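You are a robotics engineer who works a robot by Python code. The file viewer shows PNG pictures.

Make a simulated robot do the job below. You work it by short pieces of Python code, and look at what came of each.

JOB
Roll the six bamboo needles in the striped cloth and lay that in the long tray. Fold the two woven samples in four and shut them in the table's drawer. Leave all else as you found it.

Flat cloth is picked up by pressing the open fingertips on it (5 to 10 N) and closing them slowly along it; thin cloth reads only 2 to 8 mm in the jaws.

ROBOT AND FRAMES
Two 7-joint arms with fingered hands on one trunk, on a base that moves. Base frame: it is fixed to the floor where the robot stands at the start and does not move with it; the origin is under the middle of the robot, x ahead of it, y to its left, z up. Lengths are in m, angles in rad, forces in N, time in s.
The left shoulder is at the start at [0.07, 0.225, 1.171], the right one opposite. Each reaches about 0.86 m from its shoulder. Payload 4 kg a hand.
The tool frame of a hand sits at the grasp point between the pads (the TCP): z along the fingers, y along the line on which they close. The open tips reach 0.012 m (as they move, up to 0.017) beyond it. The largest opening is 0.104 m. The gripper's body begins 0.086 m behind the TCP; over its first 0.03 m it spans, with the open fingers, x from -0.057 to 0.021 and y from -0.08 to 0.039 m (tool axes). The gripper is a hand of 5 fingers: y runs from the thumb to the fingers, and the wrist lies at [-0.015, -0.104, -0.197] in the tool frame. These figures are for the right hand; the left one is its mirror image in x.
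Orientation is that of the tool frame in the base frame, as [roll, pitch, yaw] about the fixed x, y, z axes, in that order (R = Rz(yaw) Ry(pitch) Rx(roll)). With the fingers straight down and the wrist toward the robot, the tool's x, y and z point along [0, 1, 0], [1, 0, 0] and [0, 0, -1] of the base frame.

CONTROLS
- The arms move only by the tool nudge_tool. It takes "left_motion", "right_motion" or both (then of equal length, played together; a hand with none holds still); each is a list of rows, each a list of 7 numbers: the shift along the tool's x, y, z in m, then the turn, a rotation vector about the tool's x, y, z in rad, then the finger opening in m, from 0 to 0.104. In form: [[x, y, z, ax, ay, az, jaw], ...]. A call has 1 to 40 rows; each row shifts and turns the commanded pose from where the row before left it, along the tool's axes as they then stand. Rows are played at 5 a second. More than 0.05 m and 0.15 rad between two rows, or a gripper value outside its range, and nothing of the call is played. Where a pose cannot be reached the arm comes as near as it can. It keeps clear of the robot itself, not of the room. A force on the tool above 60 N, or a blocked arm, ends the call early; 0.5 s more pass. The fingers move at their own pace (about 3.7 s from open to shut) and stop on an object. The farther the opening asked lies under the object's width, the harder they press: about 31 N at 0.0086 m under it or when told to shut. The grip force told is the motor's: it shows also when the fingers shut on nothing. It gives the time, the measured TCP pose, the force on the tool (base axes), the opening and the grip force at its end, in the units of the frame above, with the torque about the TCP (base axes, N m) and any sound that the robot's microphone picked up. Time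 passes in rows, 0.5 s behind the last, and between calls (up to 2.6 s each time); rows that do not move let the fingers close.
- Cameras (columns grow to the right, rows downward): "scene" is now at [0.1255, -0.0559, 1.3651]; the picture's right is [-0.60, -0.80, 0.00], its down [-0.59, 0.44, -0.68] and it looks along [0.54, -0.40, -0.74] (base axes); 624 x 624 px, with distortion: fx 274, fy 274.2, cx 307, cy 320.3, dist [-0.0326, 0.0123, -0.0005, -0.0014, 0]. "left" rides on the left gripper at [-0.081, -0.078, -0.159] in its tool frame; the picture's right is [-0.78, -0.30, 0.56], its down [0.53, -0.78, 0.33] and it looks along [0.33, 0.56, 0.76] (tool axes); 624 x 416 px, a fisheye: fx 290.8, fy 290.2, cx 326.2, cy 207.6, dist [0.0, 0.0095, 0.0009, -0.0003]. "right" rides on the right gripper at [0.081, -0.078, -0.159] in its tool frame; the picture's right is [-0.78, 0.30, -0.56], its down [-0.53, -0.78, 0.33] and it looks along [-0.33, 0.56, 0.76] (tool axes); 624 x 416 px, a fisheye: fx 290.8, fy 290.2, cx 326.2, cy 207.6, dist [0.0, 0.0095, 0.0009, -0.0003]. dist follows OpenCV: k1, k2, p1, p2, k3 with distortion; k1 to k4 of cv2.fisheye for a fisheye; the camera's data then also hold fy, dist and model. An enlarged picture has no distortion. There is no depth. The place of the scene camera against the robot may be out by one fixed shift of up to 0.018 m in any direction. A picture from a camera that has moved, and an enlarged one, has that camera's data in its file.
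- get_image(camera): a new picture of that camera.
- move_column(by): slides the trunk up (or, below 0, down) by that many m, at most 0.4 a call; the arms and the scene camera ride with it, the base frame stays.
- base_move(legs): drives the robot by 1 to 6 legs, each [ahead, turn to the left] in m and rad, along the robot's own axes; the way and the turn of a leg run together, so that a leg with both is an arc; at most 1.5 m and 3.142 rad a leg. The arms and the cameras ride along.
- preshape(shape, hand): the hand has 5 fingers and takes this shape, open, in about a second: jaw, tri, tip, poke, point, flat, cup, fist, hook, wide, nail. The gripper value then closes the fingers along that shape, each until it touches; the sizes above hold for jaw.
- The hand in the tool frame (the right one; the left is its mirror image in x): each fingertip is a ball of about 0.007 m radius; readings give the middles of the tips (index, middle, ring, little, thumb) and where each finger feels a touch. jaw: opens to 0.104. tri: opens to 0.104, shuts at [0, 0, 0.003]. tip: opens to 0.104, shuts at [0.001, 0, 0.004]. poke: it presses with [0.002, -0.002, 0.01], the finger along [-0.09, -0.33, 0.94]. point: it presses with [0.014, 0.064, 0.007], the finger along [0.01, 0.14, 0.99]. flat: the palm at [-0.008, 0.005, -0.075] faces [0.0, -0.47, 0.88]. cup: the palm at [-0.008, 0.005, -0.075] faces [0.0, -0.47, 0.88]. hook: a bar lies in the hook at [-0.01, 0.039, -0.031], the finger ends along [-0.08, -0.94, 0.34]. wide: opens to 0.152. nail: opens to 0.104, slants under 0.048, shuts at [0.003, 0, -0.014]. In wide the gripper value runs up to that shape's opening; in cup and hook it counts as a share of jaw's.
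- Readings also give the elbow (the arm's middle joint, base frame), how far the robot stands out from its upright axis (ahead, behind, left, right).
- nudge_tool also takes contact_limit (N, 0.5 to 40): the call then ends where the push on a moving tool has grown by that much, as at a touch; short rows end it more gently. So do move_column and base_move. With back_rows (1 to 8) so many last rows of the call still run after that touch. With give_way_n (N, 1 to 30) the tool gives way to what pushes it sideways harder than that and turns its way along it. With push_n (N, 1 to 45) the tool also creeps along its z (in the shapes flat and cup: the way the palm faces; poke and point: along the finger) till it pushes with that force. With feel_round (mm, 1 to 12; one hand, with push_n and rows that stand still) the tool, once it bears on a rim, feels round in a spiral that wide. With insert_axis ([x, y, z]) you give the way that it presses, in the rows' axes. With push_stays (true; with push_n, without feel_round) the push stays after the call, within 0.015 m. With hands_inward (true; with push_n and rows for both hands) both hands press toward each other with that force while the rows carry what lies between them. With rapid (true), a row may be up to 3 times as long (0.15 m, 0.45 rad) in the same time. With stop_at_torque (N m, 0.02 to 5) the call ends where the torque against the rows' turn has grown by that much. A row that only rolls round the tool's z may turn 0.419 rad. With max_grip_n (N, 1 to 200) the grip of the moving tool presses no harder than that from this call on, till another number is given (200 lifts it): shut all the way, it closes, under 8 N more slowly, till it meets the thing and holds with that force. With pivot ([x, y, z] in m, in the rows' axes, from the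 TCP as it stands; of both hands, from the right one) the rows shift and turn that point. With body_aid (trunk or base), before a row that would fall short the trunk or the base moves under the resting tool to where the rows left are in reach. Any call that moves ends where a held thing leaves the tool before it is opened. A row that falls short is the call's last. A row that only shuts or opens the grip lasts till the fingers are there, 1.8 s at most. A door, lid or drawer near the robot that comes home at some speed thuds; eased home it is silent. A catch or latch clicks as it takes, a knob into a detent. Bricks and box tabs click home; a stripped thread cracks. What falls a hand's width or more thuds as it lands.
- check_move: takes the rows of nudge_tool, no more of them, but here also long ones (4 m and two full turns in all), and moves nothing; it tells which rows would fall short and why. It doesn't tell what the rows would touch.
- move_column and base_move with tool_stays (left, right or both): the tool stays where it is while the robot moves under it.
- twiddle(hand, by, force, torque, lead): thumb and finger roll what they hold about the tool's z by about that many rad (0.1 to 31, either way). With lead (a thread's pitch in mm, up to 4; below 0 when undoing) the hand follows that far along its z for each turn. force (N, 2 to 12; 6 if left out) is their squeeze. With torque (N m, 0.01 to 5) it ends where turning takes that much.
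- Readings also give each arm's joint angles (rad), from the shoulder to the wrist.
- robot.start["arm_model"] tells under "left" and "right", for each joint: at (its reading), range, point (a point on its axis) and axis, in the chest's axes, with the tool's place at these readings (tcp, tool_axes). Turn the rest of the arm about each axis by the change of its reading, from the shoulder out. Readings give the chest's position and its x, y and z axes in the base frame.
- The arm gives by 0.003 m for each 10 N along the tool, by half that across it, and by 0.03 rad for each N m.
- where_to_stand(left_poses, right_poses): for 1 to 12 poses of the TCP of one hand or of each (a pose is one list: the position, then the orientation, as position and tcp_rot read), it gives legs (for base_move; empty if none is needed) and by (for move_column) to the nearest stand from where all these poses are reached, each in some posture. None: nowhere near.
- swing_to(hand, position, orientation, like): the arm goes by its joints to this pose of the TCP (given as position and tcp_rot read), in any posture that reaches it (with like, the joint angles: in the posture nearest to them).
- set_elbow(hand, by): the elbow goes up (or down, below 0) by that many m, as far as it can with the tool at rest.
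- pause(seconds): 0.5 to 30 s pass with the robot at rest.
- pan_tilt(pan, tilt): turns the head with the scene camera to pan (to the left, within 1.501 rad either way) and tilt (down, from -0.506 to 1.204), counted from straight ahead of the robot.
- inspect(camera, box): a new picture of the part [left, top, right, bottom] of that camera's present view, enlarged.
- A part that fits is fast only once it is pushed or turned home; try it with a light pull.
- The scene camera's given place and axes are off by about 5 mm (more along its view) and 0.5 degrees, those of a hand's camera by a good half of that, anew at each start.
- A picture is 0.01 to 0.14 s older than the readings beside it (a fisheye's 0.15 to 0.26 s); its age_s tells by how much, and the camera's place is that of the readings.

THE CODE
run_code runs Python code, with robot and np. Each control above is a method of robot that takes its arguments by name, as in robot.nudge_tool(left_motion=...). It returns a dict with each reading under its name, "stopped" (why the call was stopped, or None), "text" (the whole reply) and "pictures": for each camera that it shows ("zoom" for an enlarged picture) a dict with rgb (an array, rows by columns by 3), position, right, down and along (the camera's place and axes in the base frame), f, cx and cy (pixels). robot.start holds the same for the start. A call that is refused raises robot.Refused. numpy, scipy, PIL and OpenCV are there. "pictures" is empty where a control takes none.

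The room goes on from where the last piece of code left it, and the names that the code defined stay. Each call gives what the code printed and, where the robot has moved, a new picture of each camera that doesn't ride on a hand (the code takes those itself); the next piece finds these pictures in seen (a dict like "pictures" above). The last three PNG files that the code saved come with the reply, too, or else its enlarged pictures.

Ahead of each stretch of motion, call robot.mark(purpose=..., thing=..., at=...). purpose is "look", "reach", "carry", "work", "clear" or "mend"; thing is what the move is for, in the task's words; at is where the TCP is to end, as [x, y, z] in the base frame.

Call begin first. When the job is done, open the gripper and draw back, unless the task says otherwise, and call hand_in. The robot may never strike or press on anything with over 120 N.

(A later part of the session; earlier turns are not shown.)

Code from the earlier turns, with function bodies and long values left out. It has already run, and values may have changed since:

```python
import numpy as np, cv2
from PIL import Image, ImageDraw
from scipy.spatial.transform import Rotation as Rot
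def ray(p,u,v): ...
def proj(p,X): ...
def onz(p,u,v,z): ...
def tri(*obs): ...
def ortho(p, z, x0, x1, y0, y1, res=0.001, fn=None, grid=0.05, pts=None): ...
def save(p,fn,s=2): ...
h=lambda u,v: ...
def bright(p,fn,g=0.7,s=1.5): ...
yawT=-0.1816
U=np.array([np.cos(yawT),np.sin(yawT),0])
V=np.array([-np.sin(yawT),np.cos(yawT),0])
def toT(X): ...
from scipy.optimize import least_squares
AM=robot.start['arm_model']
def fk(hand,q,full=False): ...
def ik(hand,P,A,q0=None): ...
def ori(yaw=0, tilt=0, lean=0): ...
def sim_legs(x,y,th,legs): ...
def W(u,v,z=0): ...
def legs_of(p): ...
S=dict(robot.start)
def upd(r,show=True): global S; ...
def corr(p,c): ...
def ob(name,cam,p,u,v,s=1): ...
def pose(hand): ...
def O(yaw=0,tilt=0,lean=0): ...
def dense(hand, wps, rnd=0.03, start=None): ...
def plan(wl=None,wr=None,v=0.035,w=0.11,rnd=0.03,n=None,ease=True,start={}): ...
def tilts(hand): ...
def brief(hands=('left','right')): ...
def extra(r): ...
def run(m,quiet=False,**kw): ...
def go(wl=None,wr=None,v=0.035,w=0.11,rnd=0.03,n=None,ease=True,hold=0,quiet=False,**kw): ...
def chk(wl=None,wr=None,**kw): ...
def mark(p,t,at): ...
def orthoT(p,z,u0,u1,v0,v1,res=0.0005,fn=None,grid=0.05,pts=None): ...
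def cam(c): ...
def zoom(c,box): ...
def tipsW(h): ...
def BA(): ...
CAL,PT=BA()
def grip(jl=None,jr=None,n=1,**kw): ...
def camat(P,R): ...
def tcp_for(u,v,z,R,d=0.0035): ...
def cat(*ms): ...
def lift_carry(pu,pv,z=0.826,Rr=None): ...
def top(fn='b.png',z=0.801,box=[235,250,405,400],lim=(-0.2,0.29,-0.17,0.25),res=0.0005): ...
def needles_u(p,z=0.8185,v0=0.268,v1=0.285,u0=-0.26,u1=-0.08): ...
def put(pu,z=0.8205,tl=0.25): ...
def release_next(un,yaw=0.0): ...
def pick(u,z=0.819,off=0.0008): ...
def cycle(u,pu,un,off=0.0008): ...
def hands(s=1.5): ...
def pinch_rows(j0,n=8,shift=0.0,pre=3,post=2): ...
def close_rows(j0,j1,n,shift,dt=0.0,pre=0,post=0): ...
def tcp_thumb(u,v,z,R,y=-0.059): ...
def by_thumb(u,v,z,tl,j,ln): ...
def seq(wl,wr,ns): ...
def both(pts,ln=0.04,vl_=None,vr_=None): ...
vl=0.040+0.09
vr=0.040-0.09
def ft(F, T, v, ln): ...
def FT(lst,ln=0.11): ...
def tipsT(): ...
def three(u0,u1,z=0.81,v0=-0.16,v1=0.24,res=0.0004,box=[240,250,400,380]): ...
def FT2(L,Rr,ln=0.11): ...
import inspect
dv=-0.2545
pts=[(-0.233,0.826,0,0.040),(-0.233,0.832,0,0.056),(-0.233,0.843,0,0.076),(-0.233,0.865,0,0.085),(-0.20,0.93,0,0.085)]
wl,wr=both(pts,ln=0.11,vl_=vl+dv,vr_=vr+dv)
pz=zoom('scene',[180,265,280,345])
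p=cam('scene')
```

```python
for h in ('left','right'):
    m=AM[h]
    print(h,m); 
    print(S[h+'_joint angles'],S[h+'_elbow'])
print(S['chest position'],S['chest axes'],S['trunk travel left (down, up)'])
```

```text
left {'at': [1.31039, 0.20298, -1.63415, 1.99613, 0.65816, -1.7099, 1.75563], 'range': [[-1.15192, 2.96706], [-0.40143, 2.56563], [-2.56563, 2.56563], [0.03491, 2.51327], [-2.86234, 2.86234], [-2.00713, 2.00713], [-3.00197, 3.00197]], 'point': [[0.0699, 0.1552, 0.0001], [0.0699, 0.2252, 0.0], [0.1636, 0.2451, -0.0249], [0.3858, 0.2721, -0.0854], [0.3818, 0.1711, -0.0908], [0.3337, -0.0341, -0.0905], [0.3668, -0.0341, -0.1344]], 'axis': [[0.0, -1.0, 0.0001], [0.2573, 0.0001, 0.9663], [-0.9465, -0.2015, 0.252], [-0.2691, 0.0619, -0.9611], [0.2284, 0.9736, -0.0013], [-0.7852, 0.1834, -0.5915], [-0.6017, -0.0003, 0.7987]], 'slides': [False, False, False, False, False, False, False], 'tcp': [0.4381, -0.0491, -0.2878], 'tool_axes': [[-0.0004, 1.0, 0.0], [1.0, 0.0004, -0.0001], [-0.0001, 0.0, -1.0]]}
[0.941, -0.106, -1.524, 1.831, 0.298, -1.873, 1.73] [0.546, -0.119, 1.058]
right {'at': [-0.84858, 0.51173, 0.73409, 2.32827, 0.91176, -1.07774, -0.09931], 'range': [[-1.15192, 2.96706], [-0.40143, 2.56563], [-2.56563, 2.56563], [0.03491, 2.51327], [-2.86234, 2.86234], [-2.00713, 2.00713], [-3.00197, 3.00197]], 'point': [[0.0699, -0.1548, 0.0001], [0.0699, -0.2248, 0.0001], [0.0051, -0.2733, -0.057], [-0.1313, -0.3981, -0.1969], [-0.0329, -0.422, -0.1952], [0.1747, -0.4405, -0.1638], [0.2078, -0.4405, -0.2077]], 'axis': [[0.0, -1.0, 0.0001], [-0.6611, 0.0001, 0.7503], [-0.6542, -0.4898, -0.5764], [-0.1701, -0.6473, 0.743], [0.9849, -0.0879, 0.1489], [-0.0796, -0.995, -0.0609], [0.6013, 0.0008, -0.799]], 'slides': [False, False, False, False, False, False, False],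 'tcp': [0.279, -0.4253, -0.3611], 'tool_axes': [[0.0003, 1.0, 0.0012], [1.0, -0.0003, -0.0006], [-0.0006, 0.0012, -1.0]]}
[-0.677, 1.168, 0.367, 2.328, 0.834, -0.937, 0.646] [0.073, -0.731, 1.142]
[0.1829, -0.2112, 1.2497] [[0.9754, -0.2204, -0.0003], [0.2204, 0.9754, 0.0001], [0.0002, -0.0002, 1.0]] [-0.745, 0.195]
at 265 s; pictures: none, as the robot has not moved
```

```python
def track(hand,poses,q0):
    qs=[];E=[]
    for P,A in poses:
        q,e,a=ik(hand,P,A,q0); qs.append(q);E.append((e,a)); q0=q
    return np.array(qs),np.array(E)
def margin(hand,qs):
    rg=np.array(AM[hand]['range']); return np.minimum(qs-rg[:,0],rg[:,1]-qs).min(0)
def foldposes(d,cz,y):
    L=[(0.03,0.93,-0.9),(0.015,0.79,-0.9),(-0.005,0.805,-0.9),(0.02,0.86,-0.6),(0.10,0.90,-0.1),(0.17,0.875,0.2),(0.21,0.825,0.35),(0.25,0.85,0.3)]
    return [(np.array([d+f,y,z-cz]),ori(0,t,0)) for f,z,t in L]
for cz in (1.10,1.17,1.25):
  for d in (0.36,0.42,0.48,0.54):
    qs,E=track('right',foldposes(d,cz,-0.116),np.array([-0.3,0.7,0.3,2.0,0.3,0.0,0.0]))
    el=[fk('right',q,True)[2][3] for q in qs]
    print(cz,d,'err',E.max(0).round(3),'marg',margin('right',qs).round(2),'q1',qs[1].round(2),'el',np.round(el[1],2))
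```

```text
1.1 0.36 err [0.029 0.139] marg [0.23 0.02 2.1  0.02 2.03 0.02 2.65] q1 [-0.84 -0.27 -0.23  2.3  -0.7   0.06  0.35] el [-0.15 -0.13 -0.23]
1.1 0.42 err [0.011 0.038] marg [0.47 0.02 2.23 0.02 2.45 0.1  2.82] q1 [-0.61 -0.26 -0.2   2.22 -0.25 -0.1  -0.07] el [-0.1  -0.14 -0.27]
1.1 0.48 err [0. 0.] marg [0.7  0.02 2.3  0.12 2.48 0.24 2.85] q1 [-0.39 -0.26 -0.16  2.11 -0.32 -0.19  0.02] el [-0.03 -0.14 -0.3 ]
1.1 0.54 err [0.021 0.11 ] marg [0.9  0.05 2.37 0.09 2.52 0.38 2.86] q1 [-0.19 -0.25 -0.12  1.96 -0.32 -0.24  0.04] el [ 0.03 -0.14 -0.32]
1.17 0.36 err [0.    0.001] marg [0.3  0.02 2.25 0.02 2.45 0.17 2.72] q1 [-0.77 -0.22 -0.17  2.07 -0.09  0.23 -0.19] el [-0.14 -0.15 -0.24]
1.17 0.42 err [0. 0.] marg [0.5  0.02 2.32 0.12 2.48 0.26 2.78] q1 [-0.58 -0.25 -0.13  2.   -0.16  0.11 -0.12] el [-0.09 -0.14 -0.28]
1.17 0.48 err [0. 0.] marg [0.69 0.02 2.37 0.26 2.5  0.39 2.82] q1 [-0.39 -0.26 -0.09  1.89 -0.19  0.03 -0.08] el [-0.03 -0.14 -0.3 ]
1.17 0.54 err [0.025 0.126] marg [0.88 0.03 2.35 0.09 2.51 0.56 2.85] q1 [-0.2  -0.27 -0.05  1.75 -0.21 -0.01 -0.06] el [ 0.03 -0.14 -0.32]
1.25 0.36 err [0. 0.] marg [0.38 0.02 2.35 0.26 2.51 0.4  2.68] q1 [-0.66 -0.17 -0.14  1.76  0.04  0.43 -0.26] el [-0.11 -0.17 -0.27]
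1.25 0.42 err [0. 0.] marg [0.58 0.02 2.4  0.35 2.52 0.47 2.73] q1 [-0.5  -0.2  -0.1   1.7  -0.01  0.34 -0.21] el [-0.07 -0.16 -0.29]
1.25 0.48 err [0.005 0.025] marg [0.75 0.02 2.38 0.09 2.53 0.59 2.77] q1 [-0.33 -0.22 -0.06  1.59 -0.05  0.27 -0.18] el [-0.01 -0.15 -0.31]
1.25 0.54 err [0.036 0.162] marg [0.93 0.02 2.31 0.09 2.51 0.76 2.79] q1 [-0.15 -0.23 -0.01  1.45 -0.07  0.24 -0.17] el [ 0.04 -0.15 -0.32]
at 265 s; pictures: none, as the robot has not moved
```

```python
def RB_(x,y,z):
    X,Y,th=S['robot x, y, heading']; c,s=np.cos(th),np.sin(th)
    return np.array([X+c*x-s*y,Y+s*x+c*y,z])
def RO(yaw=0,tilt=0,lean=0): return ori(S['robot x, y, heading'][2]+yaw,tilt,lean)
def chkrows(wl,wr,per=1):
    m={}
    for h,w in (('left',wl),('right',wr)):
        if not w: continue
        P,R=pose(h); rows=[]
        for P2,R2,j in w:
            rows.append([float(x) for x in np.r_[R.T@(P2-P),Rot.from_matrix(R.T@R2).as_rotvec(),j]]); P,R=P2,R2
        m[h+'_motion']=rows
    r=robot.check_move(**m); print('\n'.join(l for l in r['text'].split('\n') if 'fingertips at' not in l)); return r
for d in (0.40,0.44,0.48):
    L=[(0.03,0.93,-0.9),(0.015,0.79,-0.9),(-0.005,0.805,-0.9),(0.02,0.86,-0.6),(0.10,0.90,-0.1),(0.17,0.875,0.2),(0.21,0.825,0.35),(0.25,0.85,0.3)]
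    wl=[(RB_(d+f,0.116,z),RO(0,t,0),0.05) for f,z,t in L]; wr=[(RB_(d+f,-0.116,z),RO(0,t,0),0.05) for f,z,t in L]
    print(d); chkrows(wl,wr)
```

```text
0.4
every row is in reach
0.44
every row is in reach
0.48
left hand would fall short: row 8 (row 8: the arm is stretched; short by 0.022 m and 0.017 rad; the last pose is in reach with the trunk moved by -0.05 m; with body_aid the robot looks for a place from which the rows are in reach)
right hand would fall short: row 8 (row 8: the arm is stretched; short by 0.031 m and 0.035 rad; the last pose is in reach with the trunk moved by -0.05 m; with body_aid the robot looks for a place from which the rows are in reach)
at 265 s; pictures: scene
```

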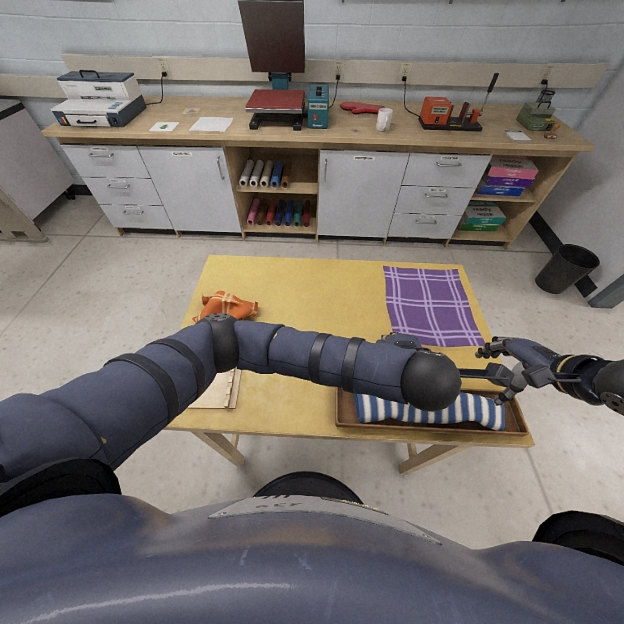

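```python
wl=[(RB_(0.42,0.13,0.96),RO(0,-0.8,0),0.075)]; wr=[(RB_(0.42,-0.13,0.96),RO(0,-0.8,0),0.075)]
chk(wl,wr)
mark('reach','purple woven sample',W(0.13,-0.44,0.96))
r=go(wl,wr,v=0.04,w=0.12)
print(S['left_elbow'],S['right_elbow'],S['stands out'],S['left_joint angles'],S['right_joint angles'])
```

```text
right hand would fall short: row 5, 6 (row 5: joint 4 at its end (1 is at the shoulder); short by 0.008 m and 0.035 rad; another posture of the arm reaches the last pose; with body_aid the robot looks for a place from which the rows are in reach)
left fingertips at the last pose, as now bent (base frame): [[0.658, -0.186, 0.992], [0.661, -0.169, 0.991], [0.664, -0.152, 0.994], [0.655, -0.136, 1.005], [0.59, -0.165, 0.92]]
right fingertips at the last pose, as now bent (base frame): [[0.605, -0.428, 0.992], [0.602, -0.446, 0.993], [0.596, -0.461, 0.995], [0.582, -0.472, 1.005], [0.535, -0.418, 0.921]]
  | right hand out of reach, approached as far as the arm can: row 5 (row 5: joint 4 at its end (1 is at the shoulder); short by 0.018 m and 0.07 rad)
  | left joints allow a turn about the tool's z of: [2.269, 0.0]
  | right joints allow a turn about the tool's z of: [0.0, -0.873]
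left T [-0.171   0.0217  0.9453] yaw,tilt,lean [-0.031 -0.404 -0.061] w 0.0791 grip 0.1 F [0.4, 0.9, 0.6]
right T [-0.1773 -0.216   0.9415] yaw,tilt,lean [-0.003 -0.331  0.061] w 0.0823 grip 0.1 F [-0.4, -0.6, -0.8]
[0.585, 0.001, 1.082] [0.078, -0.669, 1.039] [0.46, 0.27, 0.37, 0.55] [1.04, 0.274, -1.81, 2.253, -0.086, -1.967, 1.824] [-0.415, 0.841, -0.089, 2.513, 0.105, -1.014, 0.822]
at 267 s; pictures: scene
```

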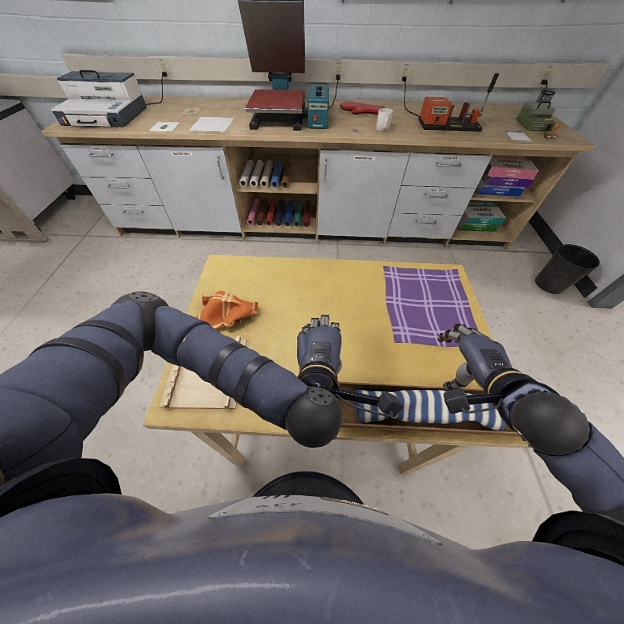

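```python
cz=S['chest position'][2]
def ikreg(hand,P,A,qr,wq=0.05):
    m=AM[hand]; rg=np.array(m['range'])
    def f(q,w):
        p,a=fk(hand,q); return np.r_[(p-P)*10,Rot.from_matrix(a@A.T).as_rotvec()*2,(q-qr)*w]
    q=np.clip(qr,rg[:,0]+0.05,rg[:,1]-0.05)
    for w in (wq,0.005):
        q=least_squares(f,q,bounds=(rg[:,0]+0.02,rg[:,1]-0.02),args=(w*np.array([0.3,3,1,0.1,0.3,0.1,0.3]),)).x
    p,a,pts=fk(hand,q,True); return q,np.linalg.norm(p-P),np.linalg.norm(Rot.from_matrix(a@A.T).as_rotvec()),pts[3]
qr=np.array([-0.3,0.5,0,2.2,0,-0.5,0.5])
for h,s in (('left',1),('right',-1)):
    for x,z,t in ((0.50,0.94,-0.7),(0.46,0.86,-0.9),(0.435,0.79,-0.9),(0.52,0.9,-0.1),(0.63,0.825,0.35)):
        q,e,a,el=ikreg(h,np.array([x,s*0.12,z-cz]),ori(0,t,0),qr); print(h,x,z,t,q.round(2),round(e,4),round(a,3),el.round(2))
```

```text
left 0.5 0.94 -0.7 [-0.02  0.41 -0.65  2.19 -0.69 -0.97  0.98] 0.0 0.0 [ 0.08  0.35 -0.31]
left 0.46 0.86 -0.9 [-0.24  0.39 -0.67  1.93  1.67  0.74 -1.48] 0.0 0.0 [ 0.01  0.34 -0.3 ]
left 0.435 0.79 -0.9 [-0.28  0.35 -0.69  1.7   1.37  0.77 -1.15] 0.0 0.0 [-0.    0.33 -0.31]
left 0.52 0.9 -0.1 [ 0.38  0.4  -0.66  2.01  0.07 -1.48  0.75] 0.0 0.0 [ 0.2   0.34 -0.28]
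left 0.63 0.825 0.35 [ 0.86  0.22 -0.81  1.05  0.55 -1.36  0.55] 0.0 0.0 [ 0.33  0.28 -0.2 ]
right 0.5 0.94 -0.7 [-0.02  0.41 -0.65  2.19 -0.69 -0.97  0.98] 0.0 0.0 [ 0.08 -0.35 -0.31]
right 0.46 0.86 -0.9 [-0.24  0.39 -0.67  1.93  1.66  0.74 -1.48] 0.0 0.0 [ 0.01 -0.34 -0.3 ]
right 0.435 0.79 -0.9 [-0.28  0.35 -0.69  1.7   1.37  0.77 -1.15] 0.0 0.0 [-0.   -0.33 -0.31]
right 0.52 0.9 -0.1 [ 0.37  0.4  -0.66  2.01  0.07 -1.48  0.75] 0.0 0.0 [ 0.2  -0.34 -0.28]
right 0.63 0.825 0.35 [ 0.86  0.22 -0.81  1.05  0.55 -1.36  0.55] 0.0 0.0 [ 0.33 -0.28 -0.2 ]
at 267 s; pictures: none, as the robot has not moved
```

```python
def rpy(R): return [float(x) for x in Rot.from_matrix(R).as_euler('xyz')]
def swing(h,P,R,like=None):
    kw={} if like is None else {'like':[float(x) for x in like]}
    r=upd(robot.swing_to(hand=h,position=[float(x) for x in P],orientation=rpy(R),**kw)); brief([h]); print(S[h+'_joint angles'],S[h+'_elbow']); return r
mark('reach','purple woven sample',W(0.03,-0.44,0.95))
r=swing('left',RB_(0.50,0.13,0.95),RO(0,-0.6,0),[-0.02,0.45,-0.55,2.2,-0.5,-1.0,0.9])
wr=[(RB_(0.50,-0.13,0.95),RO(0,-0.6,0),0.075)]
c=robot.check_move(**plan(None,wr)); print(c['text'][:200])
if c['text'].startswith('every'):
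    r=go(None,wr,v=0.04,w=0.12)
print(S['left_elbow'],S['right_elbow'],S['stands out'],S['left_joint angles'],S['right_joint angles'])
```

```text
left T [-0.0608  0.1644  0.9502] yaw,tilt,lean [-0.042 -0.604  0.003] w 0.0788 grip 0.1 F [0.2, 0.0, 0.8]
[0.148, 0.569, -0.745, 2.243, -0.483, -1.154, 1.023] [0.392, 0.143, 0.97]
every row is in reach
right fingertips at the last pose, as now bent (base frame): [[0.686, -0.447, 0.974], [0.683, -0.463, 0.974], [0.677, -0.479, 0.977], [0.667, -0.492, 0.991], [0.608, -0.435, 0.92
  | right joints allow a turn about the tool's z of: [0.698, -5.411]
right T [-0.0706 -0.0945  0.951 ] yaw,tilt,lean [-0.038 -0.604 -0.004] w 0.077 grip 0.2 F [-0.5, -0.7, -0.7]
[0.393, 0.142, 0.97] [0.193, -0.543, 0.934] [0.56, 0.27, 0.47, 0.39] [0.148, 0.567, -0.745, 2.243, -0.483, -1.155, 1.025] [-0.012, 0.328, -0.545, 2.232, -0.494, -1.04, 0.74]
at 271 s; pictures: scene
```

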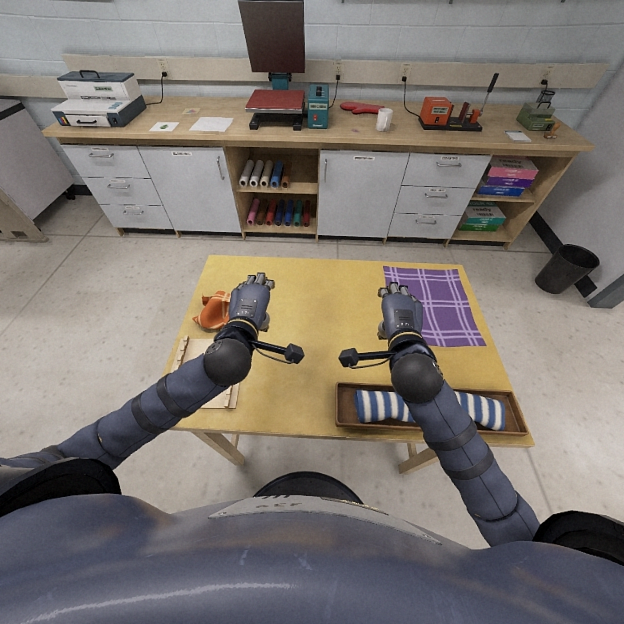

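```python
def baseT():
    X,Y,th=S['robot x, y, heading']; t=toT(np.array([X,Y,0])); return np.array([t[0],t[1],th-yawT])
b=baseT(); print(b)
def solve_legs(b,goal,legs0,free):
    def mk(x):
        L=[list(l) for l in legs0]
        for k,(i,j) in enumerate(free): L[i][j]=x[k]
        return L
    s=least_squares(lambda x: np.r_[(sim_legs(*b,mk(x))-goal)*10,(x-np.array([legs0[i][j] for i,j in free]))*0.01],[legs0[i][j] for i,j in free])
    return [[float(a),float(c)] for a,c in mk(s.x)]
def trace(b,legs,n=6):
    out=[];p=np.array(b)
    for d,a in legs:
        for i in range(n): p=sim_legs(*p,[[d/n,a/n]]); out.append(p)
    return np.array(out)
def clear(tr):
    du=np.maximum(np.maximum(-0.295-tr[:,0],tr[:,0]-0.278),0); dv_=np.maximum(np.maximum(-0.44-tr[:,1],tr[:,1]-0.433),0); return np.hypot(du,dv_)
legs=solve_legs(b,np.array([0.15,-0.86,np.pi/2]),[[-0.14,-1.53],[0.65,0],[0.65,1.35],[0.25,0],[0.2,1.79]],[(1,0),(3,0),(4,1)])
print(legs); tr=trace(b,legs); print(np.c_[tr,clear(tr)].round(2)[2::3])
mark('reach','purple woven sample',W(0.13,-0.44,0.95))
r=upd(robot.base_move(legs=[legs[0]])); print(r['stopped'],baseT())
p=cam('scene'); orthoT(p,0.0,-1.6,1.4,-2.6,0.4,res=0.004,fn='b.png',grid=0.2)
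```

```text
[-0.5654  0.0538 -0.0384]
[[-0.14, -1.53], [0.5811176461081456, 0.0], [0.65, 1.35], [0.2958743289483188, 0.0], [0.2, 1.7891963263682351]]
[[-0.63  0.08 -0.8   0.33]
 [-0.65  0.14 -1.57  0.36]
 [-0.65 -0.15 -1.57  0.36]
 [-0.65 -0.44 -1.57  0.36]
 [-0.55 -0.74 -0.89  0.39]
 [-0.27 -0.91 -0.22  0.47]
 [-0.13 -0.94 -0.22  0.5 ]
 [ 0.01 -0.97 -0.22  0.53]
 [ 0.11 -0.95  0.68  0.51]
 [ 0.15 -0.86  1.57  0.42]]
None [-0.6581  0.1394 -1.5444]
at 275 s; pictures: scene, b.png
```

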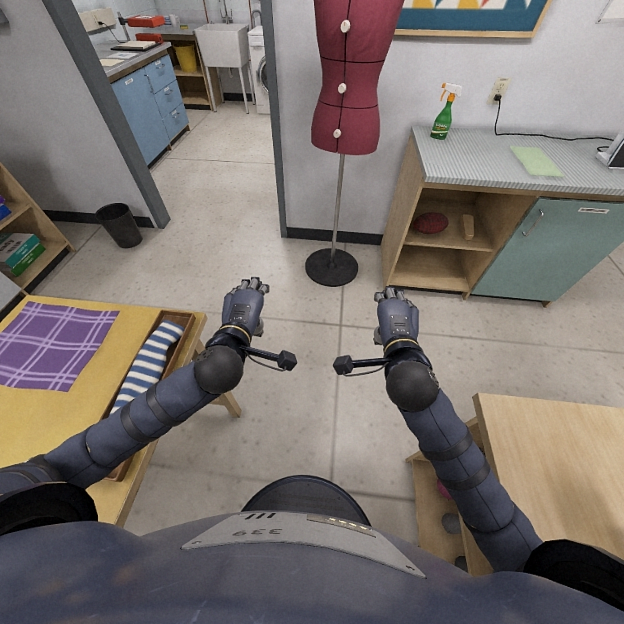

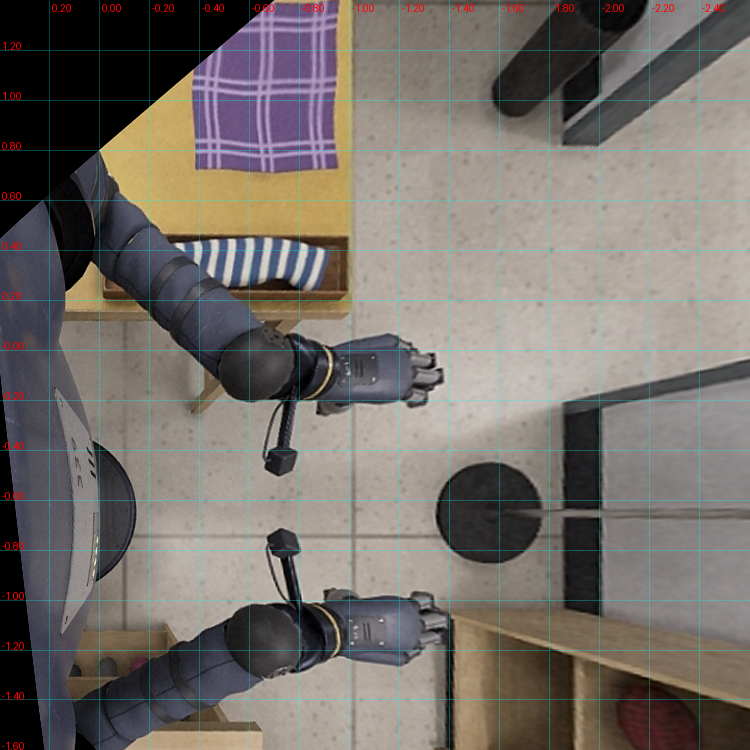

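```python
b=baseT()
legs=solve_legs(b,np.array([0.15,-0.875,np.pi/2]),[[0.58,0],[0.65,1.33],[0.28,0],[0.2,1.79]],[(0,0),(2,0),(3,1)])
print(legs); tr=trace(b,legs); print(np.c_[tr,clear(tr)].round(2)[2::3])
r=upd(robot.base_move(legs=legs[:3])); print(r['stopped'],baseT())
p=cam('scene'); save(p,'z.png',1.5)
```

```text
[[0.600291940847315, 0.0], [0.65, 1.33], [0.2781912445324568, 0.0], [0.2, 1.7851963310407475]]
[[-0.65 -0.16 -1.54  0.36]
 [-0.64 -0.46 -1.54  0.35]
 [-0.53 -0.76 -0.88  0.4 ]
 [-0.26 -0.93 -0.21  0.49]
 [-0.12 -0.95 -0.21  0.51]
 [ 0.01 -0.98 -0.21  0.54]
 [ 0.11 -0.96  0.68  0.52]
 [ 0.15 -0.87  1.57  0.43]]
None [ 0.0162 -0.9722 -0.2034]
at 284 s; pictures: scene, z.png
```

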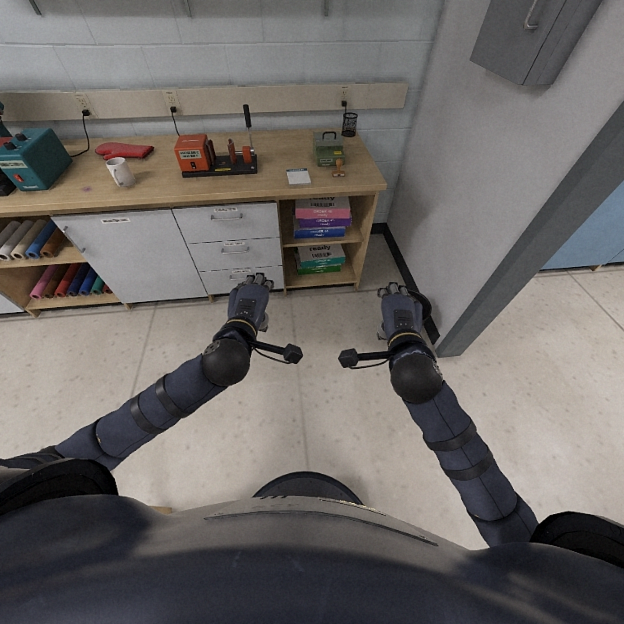

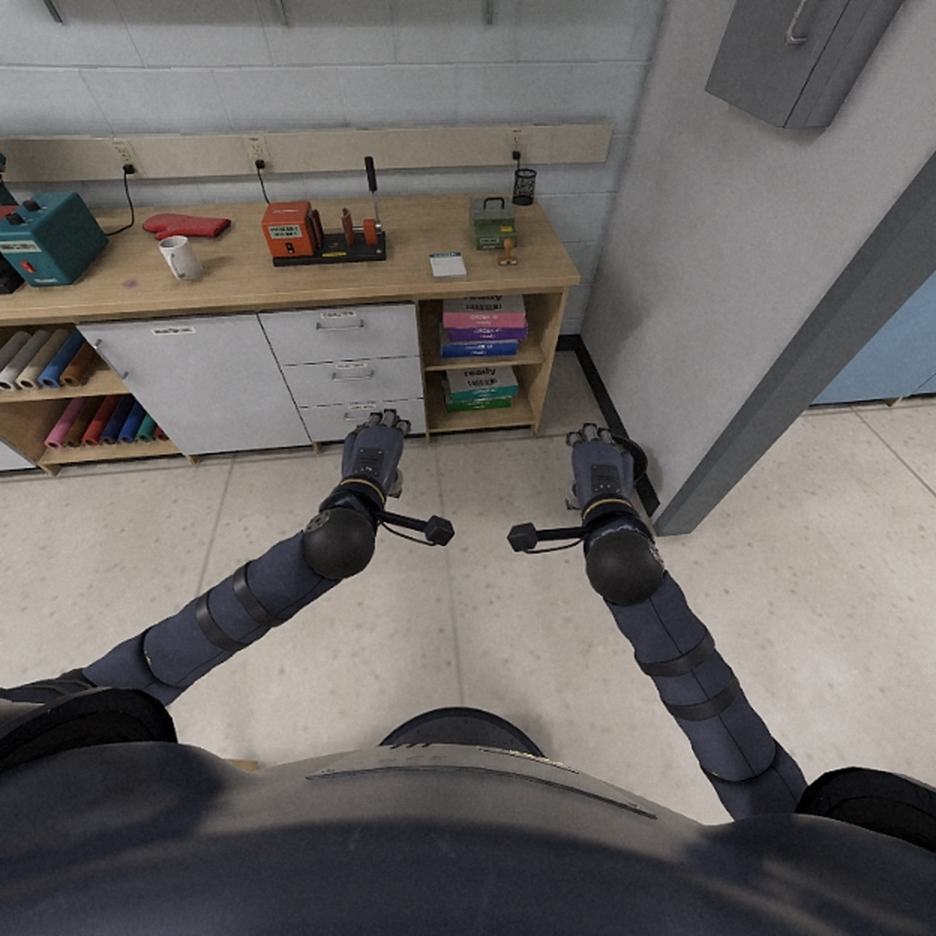

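```python
b=baseT()
legs=[[0.2,float(np.pi/2-b[2])]]
print(sim_legs(*b,legs))
r=upd(robot.base_move(legs=legs)); print(r['stopped'],baseT())
p=cam('scene'); 
a,b_=hands(1.5)
orthoT(zoom('scene',[170,200,470,480]),0.801,-0.32,0.32,-0.48,0.12,res=0.0006,fn='a.png',grid=0.02)
```

```text
[ 0.1517 -0.8617  1.5708]
None [ 0.156  -0.8534  1.6196]
at 288 s; pictures: scene, h.png, a.png
```

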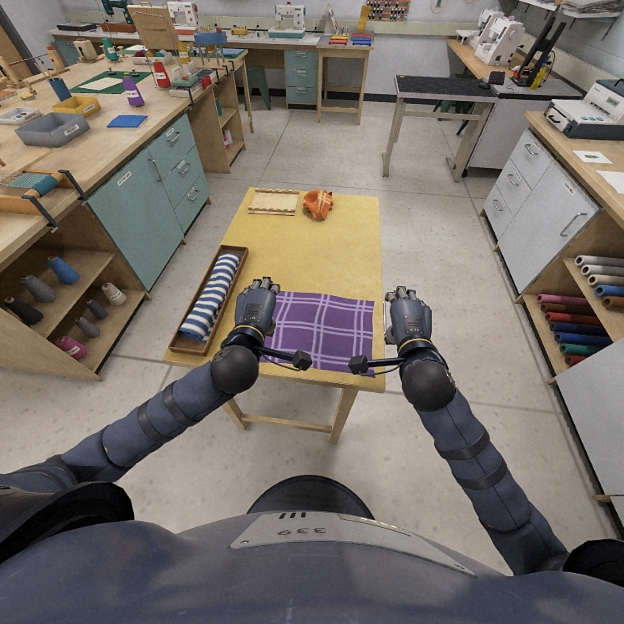

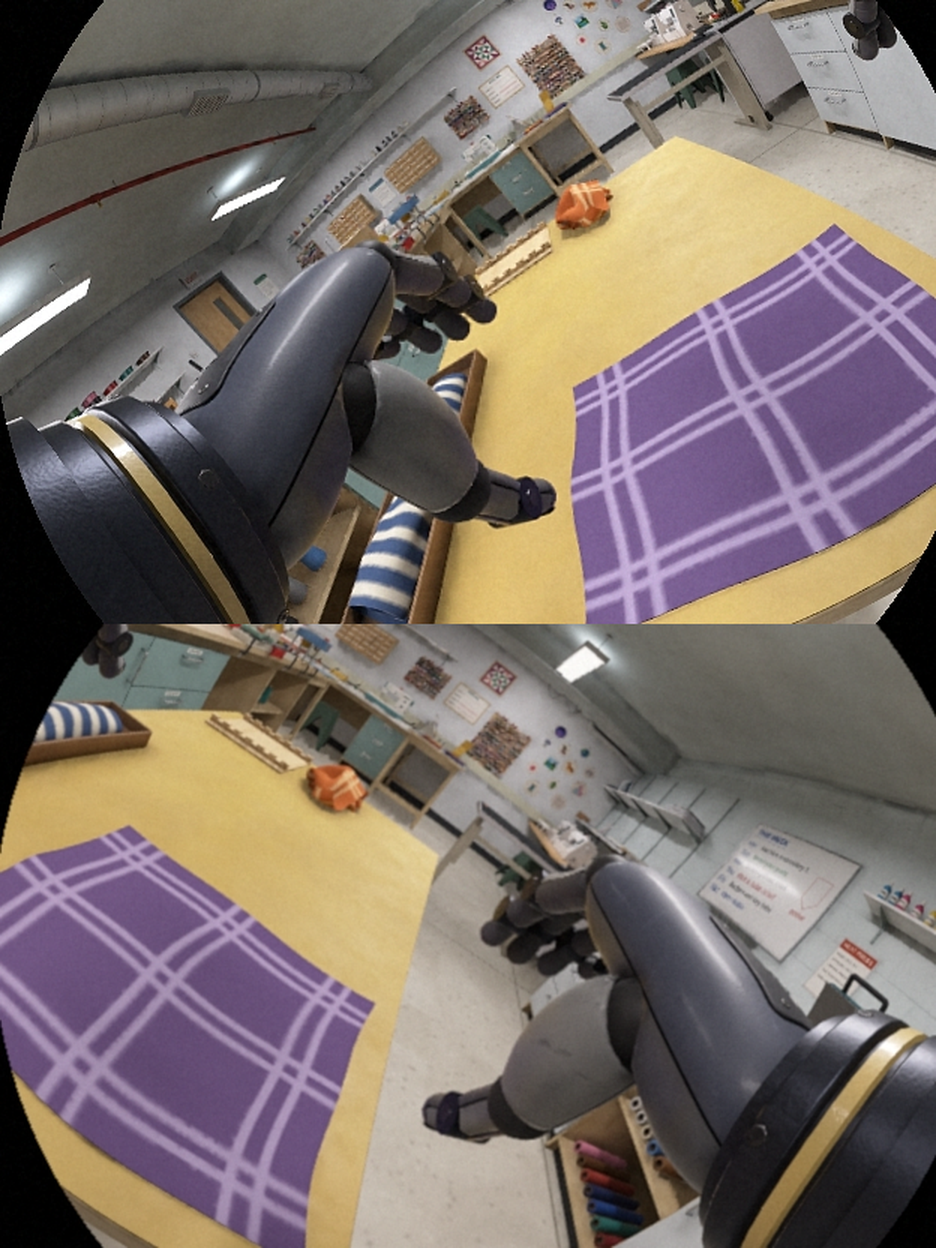

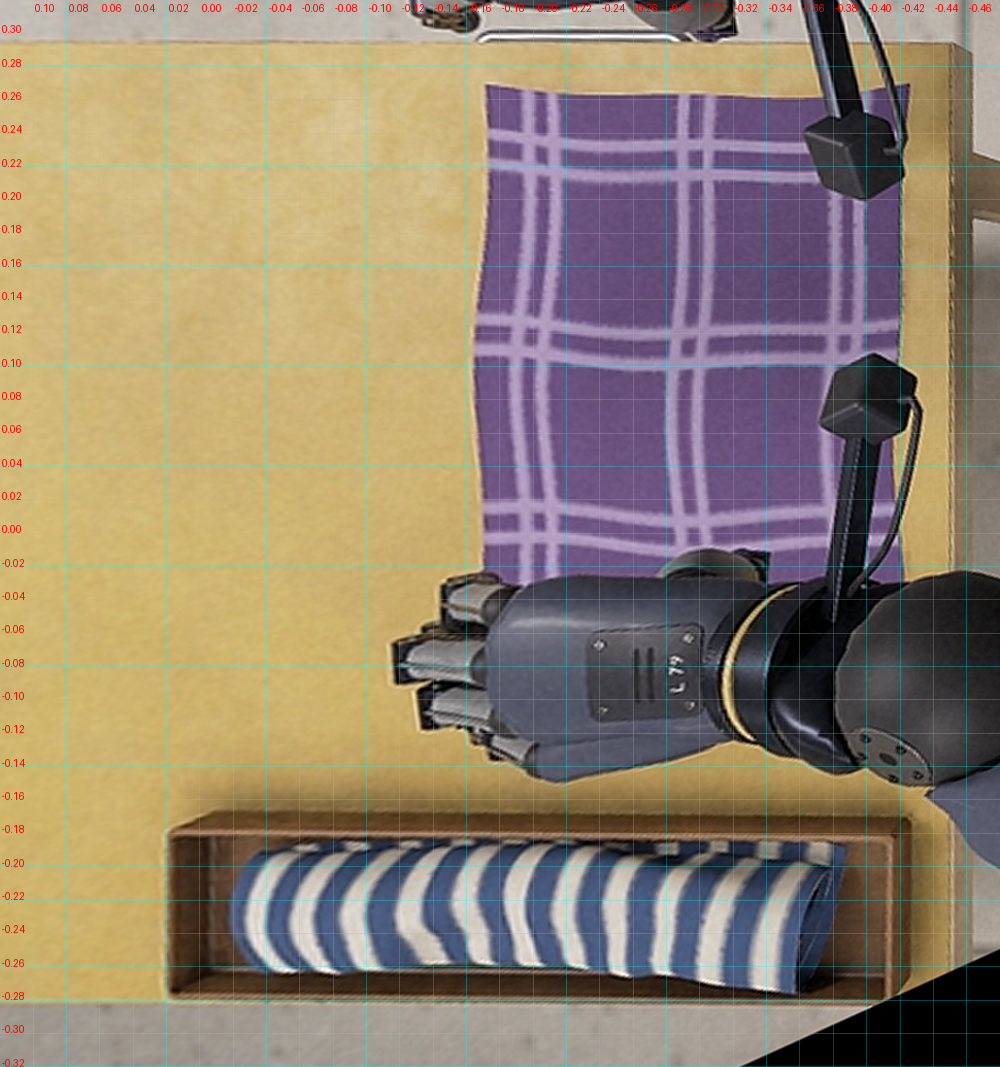

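```python
print(CAL)
save(zoom('scene',[160,290,240,370]),'z.png',1.5)
A=np.array(orthoT(cam('left'),0.802,-0.08,0.34,-0.48,-0.12,res=0.0006,grid=0.02))
B=np.array(orthoT(cam('right'),0.802,-0.08,0.34,-0.48,-0.12,res=0.0006,grid=0.02))
Image.fromarray(np.concatenate([A,B],1)).save('a.png')
save(zoom('scene',[340,250,430,340]),'b.png',1.2)
```

```text
{'scene': array([-0.006 ,  0.0096, -0.0118,  0.0084,  0.0108,  0.0038]), 'left': array([-0.0031, -0.0042,  0.0019, -0.0004, -0.0034, -0.0005]), 'right': array([ 0.0018, -0.0005,  0.0031,  0.0031, -0.001 ,  0.0008])}
at 288 s; pictures: z.png, a.png, b.png
```

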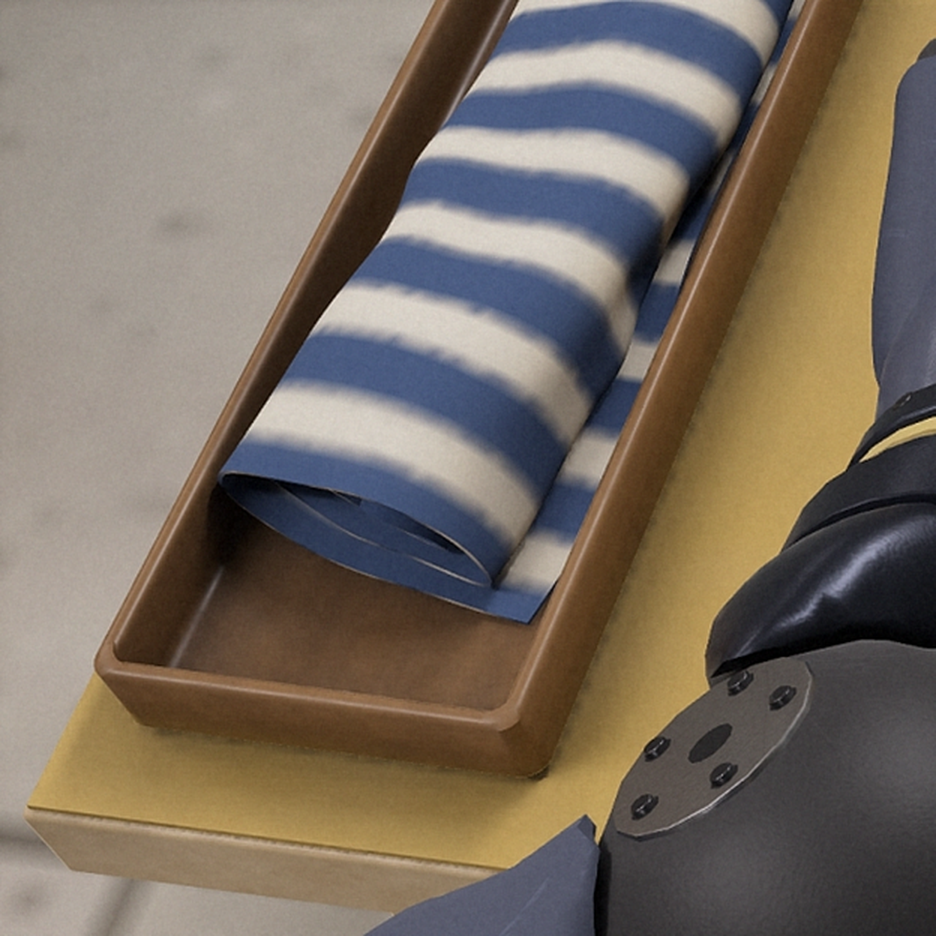

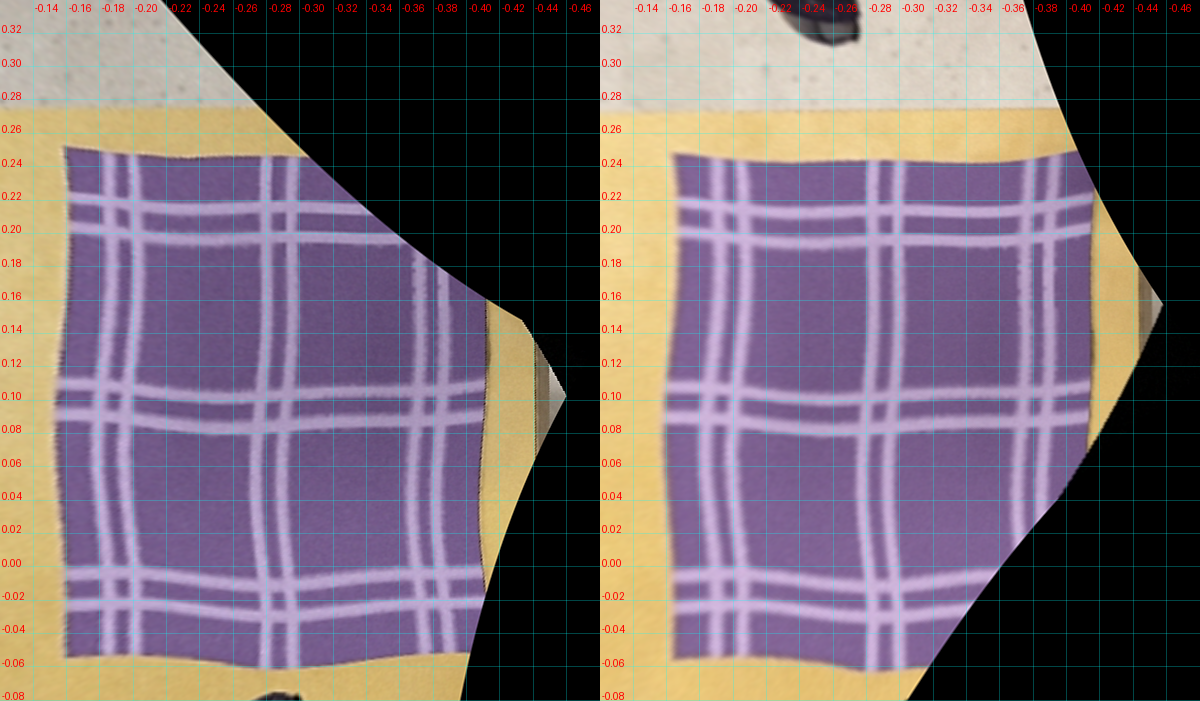

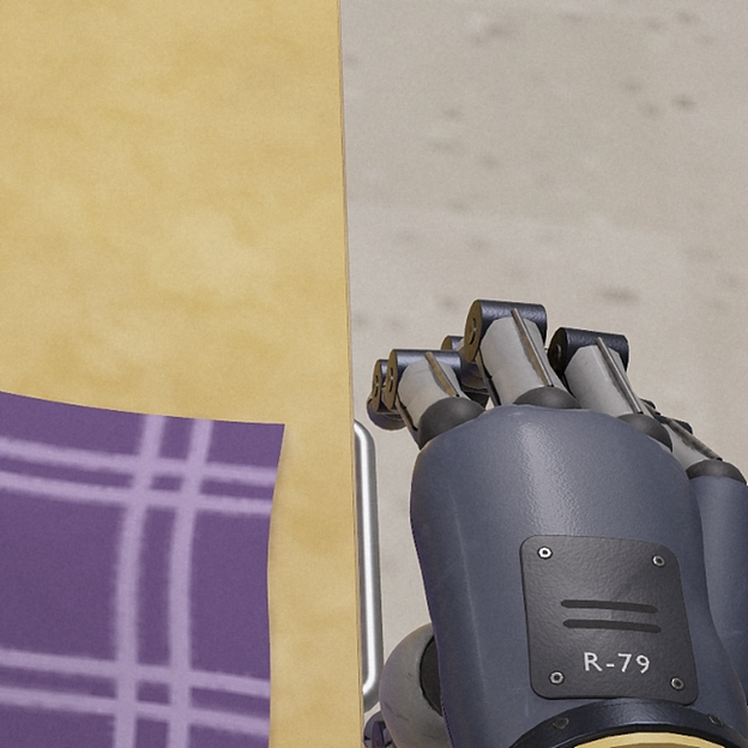

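```python
def _R2(a): return np.array([[np.cos(a),-np.sin(a)],[np.sin(a),np.cos(a)]])
SC={'s':np.array([-0.0113,-0.0048]),'c':np.array([-0.0031,0.0100]),'x':np.zeros(3)}
def scorr(q):
    h=np.arctan2(np.dot(q['right'],U),-np.dot(q['right'],V))
    e=SC['s']+_R2(h)@(SC['c']-np.array([-0.0147,0.006]))+SC['x'][:2]
    q['position']=q['position']+e[0]*np.array(U)+e[1]*np.array(V)+np.array([0,0,SC['x'][2]]); return q
def zoom(c,box):
    p=robot.inspect(camera=c,box=[int(x) for x in box])['pictures']['zoom']; q=corr(p,CAL[c]); q['raw']=p; return scorr(q) if c=='scene' else q
def cam(c):
    p=robot.get_image(camera=c)['pictures'][c]; q=corr(p,CAL[c]); q['raw']=p; return scorr(q) if c=='scene' else q
class Fr:
    def __init__(s,u,v,yaw): s.o=np.array([u,v]); s.yaw=yaw; s.f=np.array([np.cos(yaw),np.sin(yaw)]); s.l=np.array([-np.sin(yaw),np.cos(yaw)])
    def P(s,f,l,z): x=s.o+f*s.f+l*s.l; return W(x[0],x[1],z)
    def to(s,X): t=toT(X); d=t[:2]-s.o; return np.array([d@s.f,d@s.l,t[2]])
    def pose(s,f,l,z,t,j,ln=0,dy=0): return (s.P(f,l,z),O(s.yaw+dy,t,ln),j)
    def ft(s,F,T,l,ln=0):
        d=np.array(F)-np.array(T); sp=np.linalg.norm(d); tl=np.arctan2(-d[1],d[0])-0.001/max(sp,0.03); j=max(0.0,sp-0.015)
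        R=O(s.yaw,tl,ln); mid=(np.array(F)+np.array(T))/2
        return (s.P(mid[0],l,mid[1])-0.0033*R[:,2],R,float(min(j,0.104)))
    def tips(s,hs=('left','right')):
        for h in hs: print(h,[s.to(x).round(4).tolist() for x in tipsW(h)[[0,1,2,4]]])
    def ortho(s,p,z,f0,f1,l0,l1,res=0.0005,fn=None,grid=0.02,pts=None):
        q=dict(p); M=np.array([s.f[0]*np.array(U)+s.f[1]*np.array(V),s.l[0]*np.array(U)+s.l[1]*np.array(V),[0,0,1]]); q['position']=s.to(p['position'])
        for k in ('right','down','along'): q[k]=M@np.array(p[k])
        return ortho(q,z,f0,f1,l0,l1,res,fn,grid,pts)
    def box(s,f0,f1,l0,l1,z=0.80,pad=4):
        p=cam('scene'); c=np.array([proj(p,s.P(f,l,z)) for f in (f0,f1) for l in (l0,l1)]).reshape(4,-1)[:,:2]
        return [max(0,c[:,0].min()-pad),max(0,c[:,1].min()-pad),min(624,c[:,0].max()+pad),min(624,c[:,1].max()+pad)]
    def three(s,f0,f1,l0,l1,z=0.803,res=0.0005,cams=('scene','left','right'),ax=0):
        I=[np.array(s.ortho(zoom('scene',s.box(f0,f1,l0,l1)) if c=='scene' else cam(c),z,f0,f1,l0,l1,res)) for c in cams]
        Image.fromarray(np.concatenate(I,ax)).save('a.png')
E1=Fr(0.0,-0.442,np.pi/2)   # l=-u
lL,lR=0.011,-0.206
def edge_path(E,l,f0,dl):
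    return [E.ft((f0,0.865),(-0.024,0.828),l),E.ft((f0,0.8125),(-0.017,0.775),l)],[E.ft((f0,0.8092),(-0.016,0.772),l),E.ft((0.025,0.8092),(-0.015,0.781),l+0.75*dl),E.ft((0.008,0.8092),(-0.014,0.7895),l+dl),E.ft((-0.003,0.8092),(-0.014,0.799),l+dl)]
aL,bL=edge_path(E1,lL,0.060,-0.05); aR,bR=edge_path(E1,lR,0.057,-0.05)
fold=[(0.0,0.84,-0.6),(0.05,0.885,-0.3),(0.12,0.90,0.0),(0.18,0.865,0.25),(0.20,0.825,0.35),(0.25,0.85,0.3)]
cL=[E1.pose(f,lL-0.05,z,t,0) for f,z,t in fold]; cR=[E1.pose(f,lR-0.05,z,t,0) for f,z,t in fold]
chkrows(aL+bL+cL,aR+bR+cR)
chk(aL,aR)
E1.three(-0.06,0.32,-0.32,0.1,res=0.0006,cams=('scene',))
```

```text
every row is in reach
every row is in reach
left fingertips at the last pose, as now bent (base frame): [[0.659, -0.734, 0.814], [0.642, -0.73, 0.814], [0.626, -0.728, 0.818], [0.609, -0.731, 0.832], [0.637, -0.816, 0.773]]
right fingertips at the last pose, as now bent (base frame): [[0.86, -0.774, 0.814], [0.876, -0.778, 0.814], [0.893, -0.781, 0.818], [0.906, -0.789, 0.831], [0.851, -0.854, 0.773]]
at 288 s; pictures: scene, a.png
```

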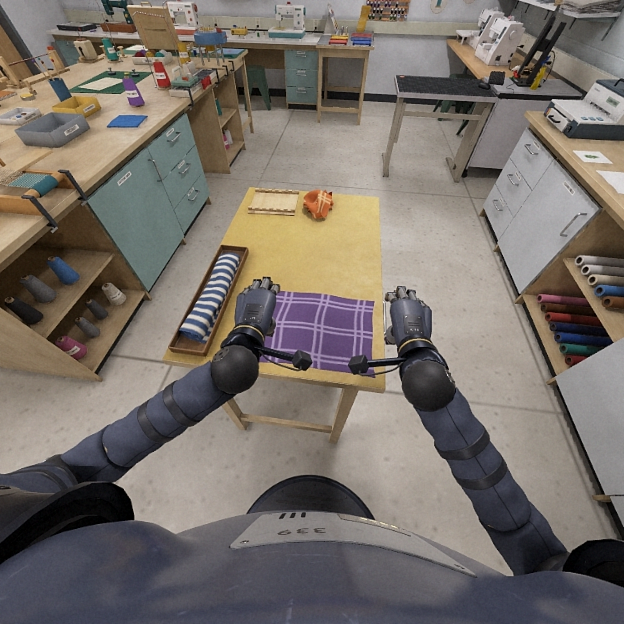

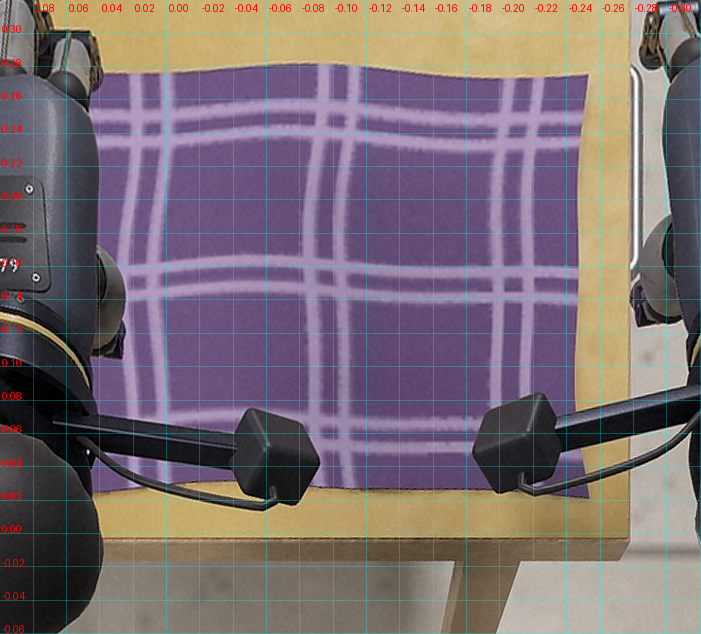

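```python
aL=[E1.ft((0.060,0.875),(-0.026,0.838),lL),E1.ft((0.060,0.818),(-0.022,0.780),lL)]
aR=[E1.ft((0.057,0.875),(-0.026,0.838),lR),E1.ft((0.057,0.818),(-0.022,0.780),lR)]
mark('reach','purple woven sample',aL[-1][0])
r=go(aL,aR,v=0.025,rnd=0.025)
E1.tips()
E1.three(-0.06,0.12,-0.32,0.1,z=0.801,res=0.0004)
a,b=hands(1.5)
print(S['left_elbow'],S['right_elbow'],S['left_joint angles'],S['right_joint angles'])
```

```text
| left joints allow a turn about the tool's z of: [1.92, -1.396]
  | right joints allow a turn about the tool's z of: [0.524, -5.585]
left T [-0.0112 -0.4245  0.8014] yaw,tilt,lean [ 1.574 -0.446 -0.002] w 0.0745 grip 0.0 F [-1.2, 0.0, 0.1]
right T [ 0.2062 -0.4262  0.8021] yaw,tilt,lean [ 1.572 -0.456 -0.005] w 0.0714 grip 0.0 F [-0.2, 0.2, -0.4]
left [[0.0599, 0.0055, 0.8168], [0.0601, 0.0221, 0.8171], [0.0586, 0.0382, 0.8214], [-0.0215, 0.0113, 0.7791]]
right [[0.0554, -0.2002, 0.817], [0.0559, -0.2171, 0.817], [0.0555, -0.2344, 0.8222], [-0.0184, -0.2063, 0.7811]]
[0.337, -1.117, 0.972] [1.012, -1.258, 0.931] [-0.094, 0.614, -0.789, 2.033, -0.658, -0.909, 1.248] [-0.234, 0.218, -0.696, 1.963, -0.883, -0.923, 1.058]
at 291 s; pictures: scene, a.png, h.png
```

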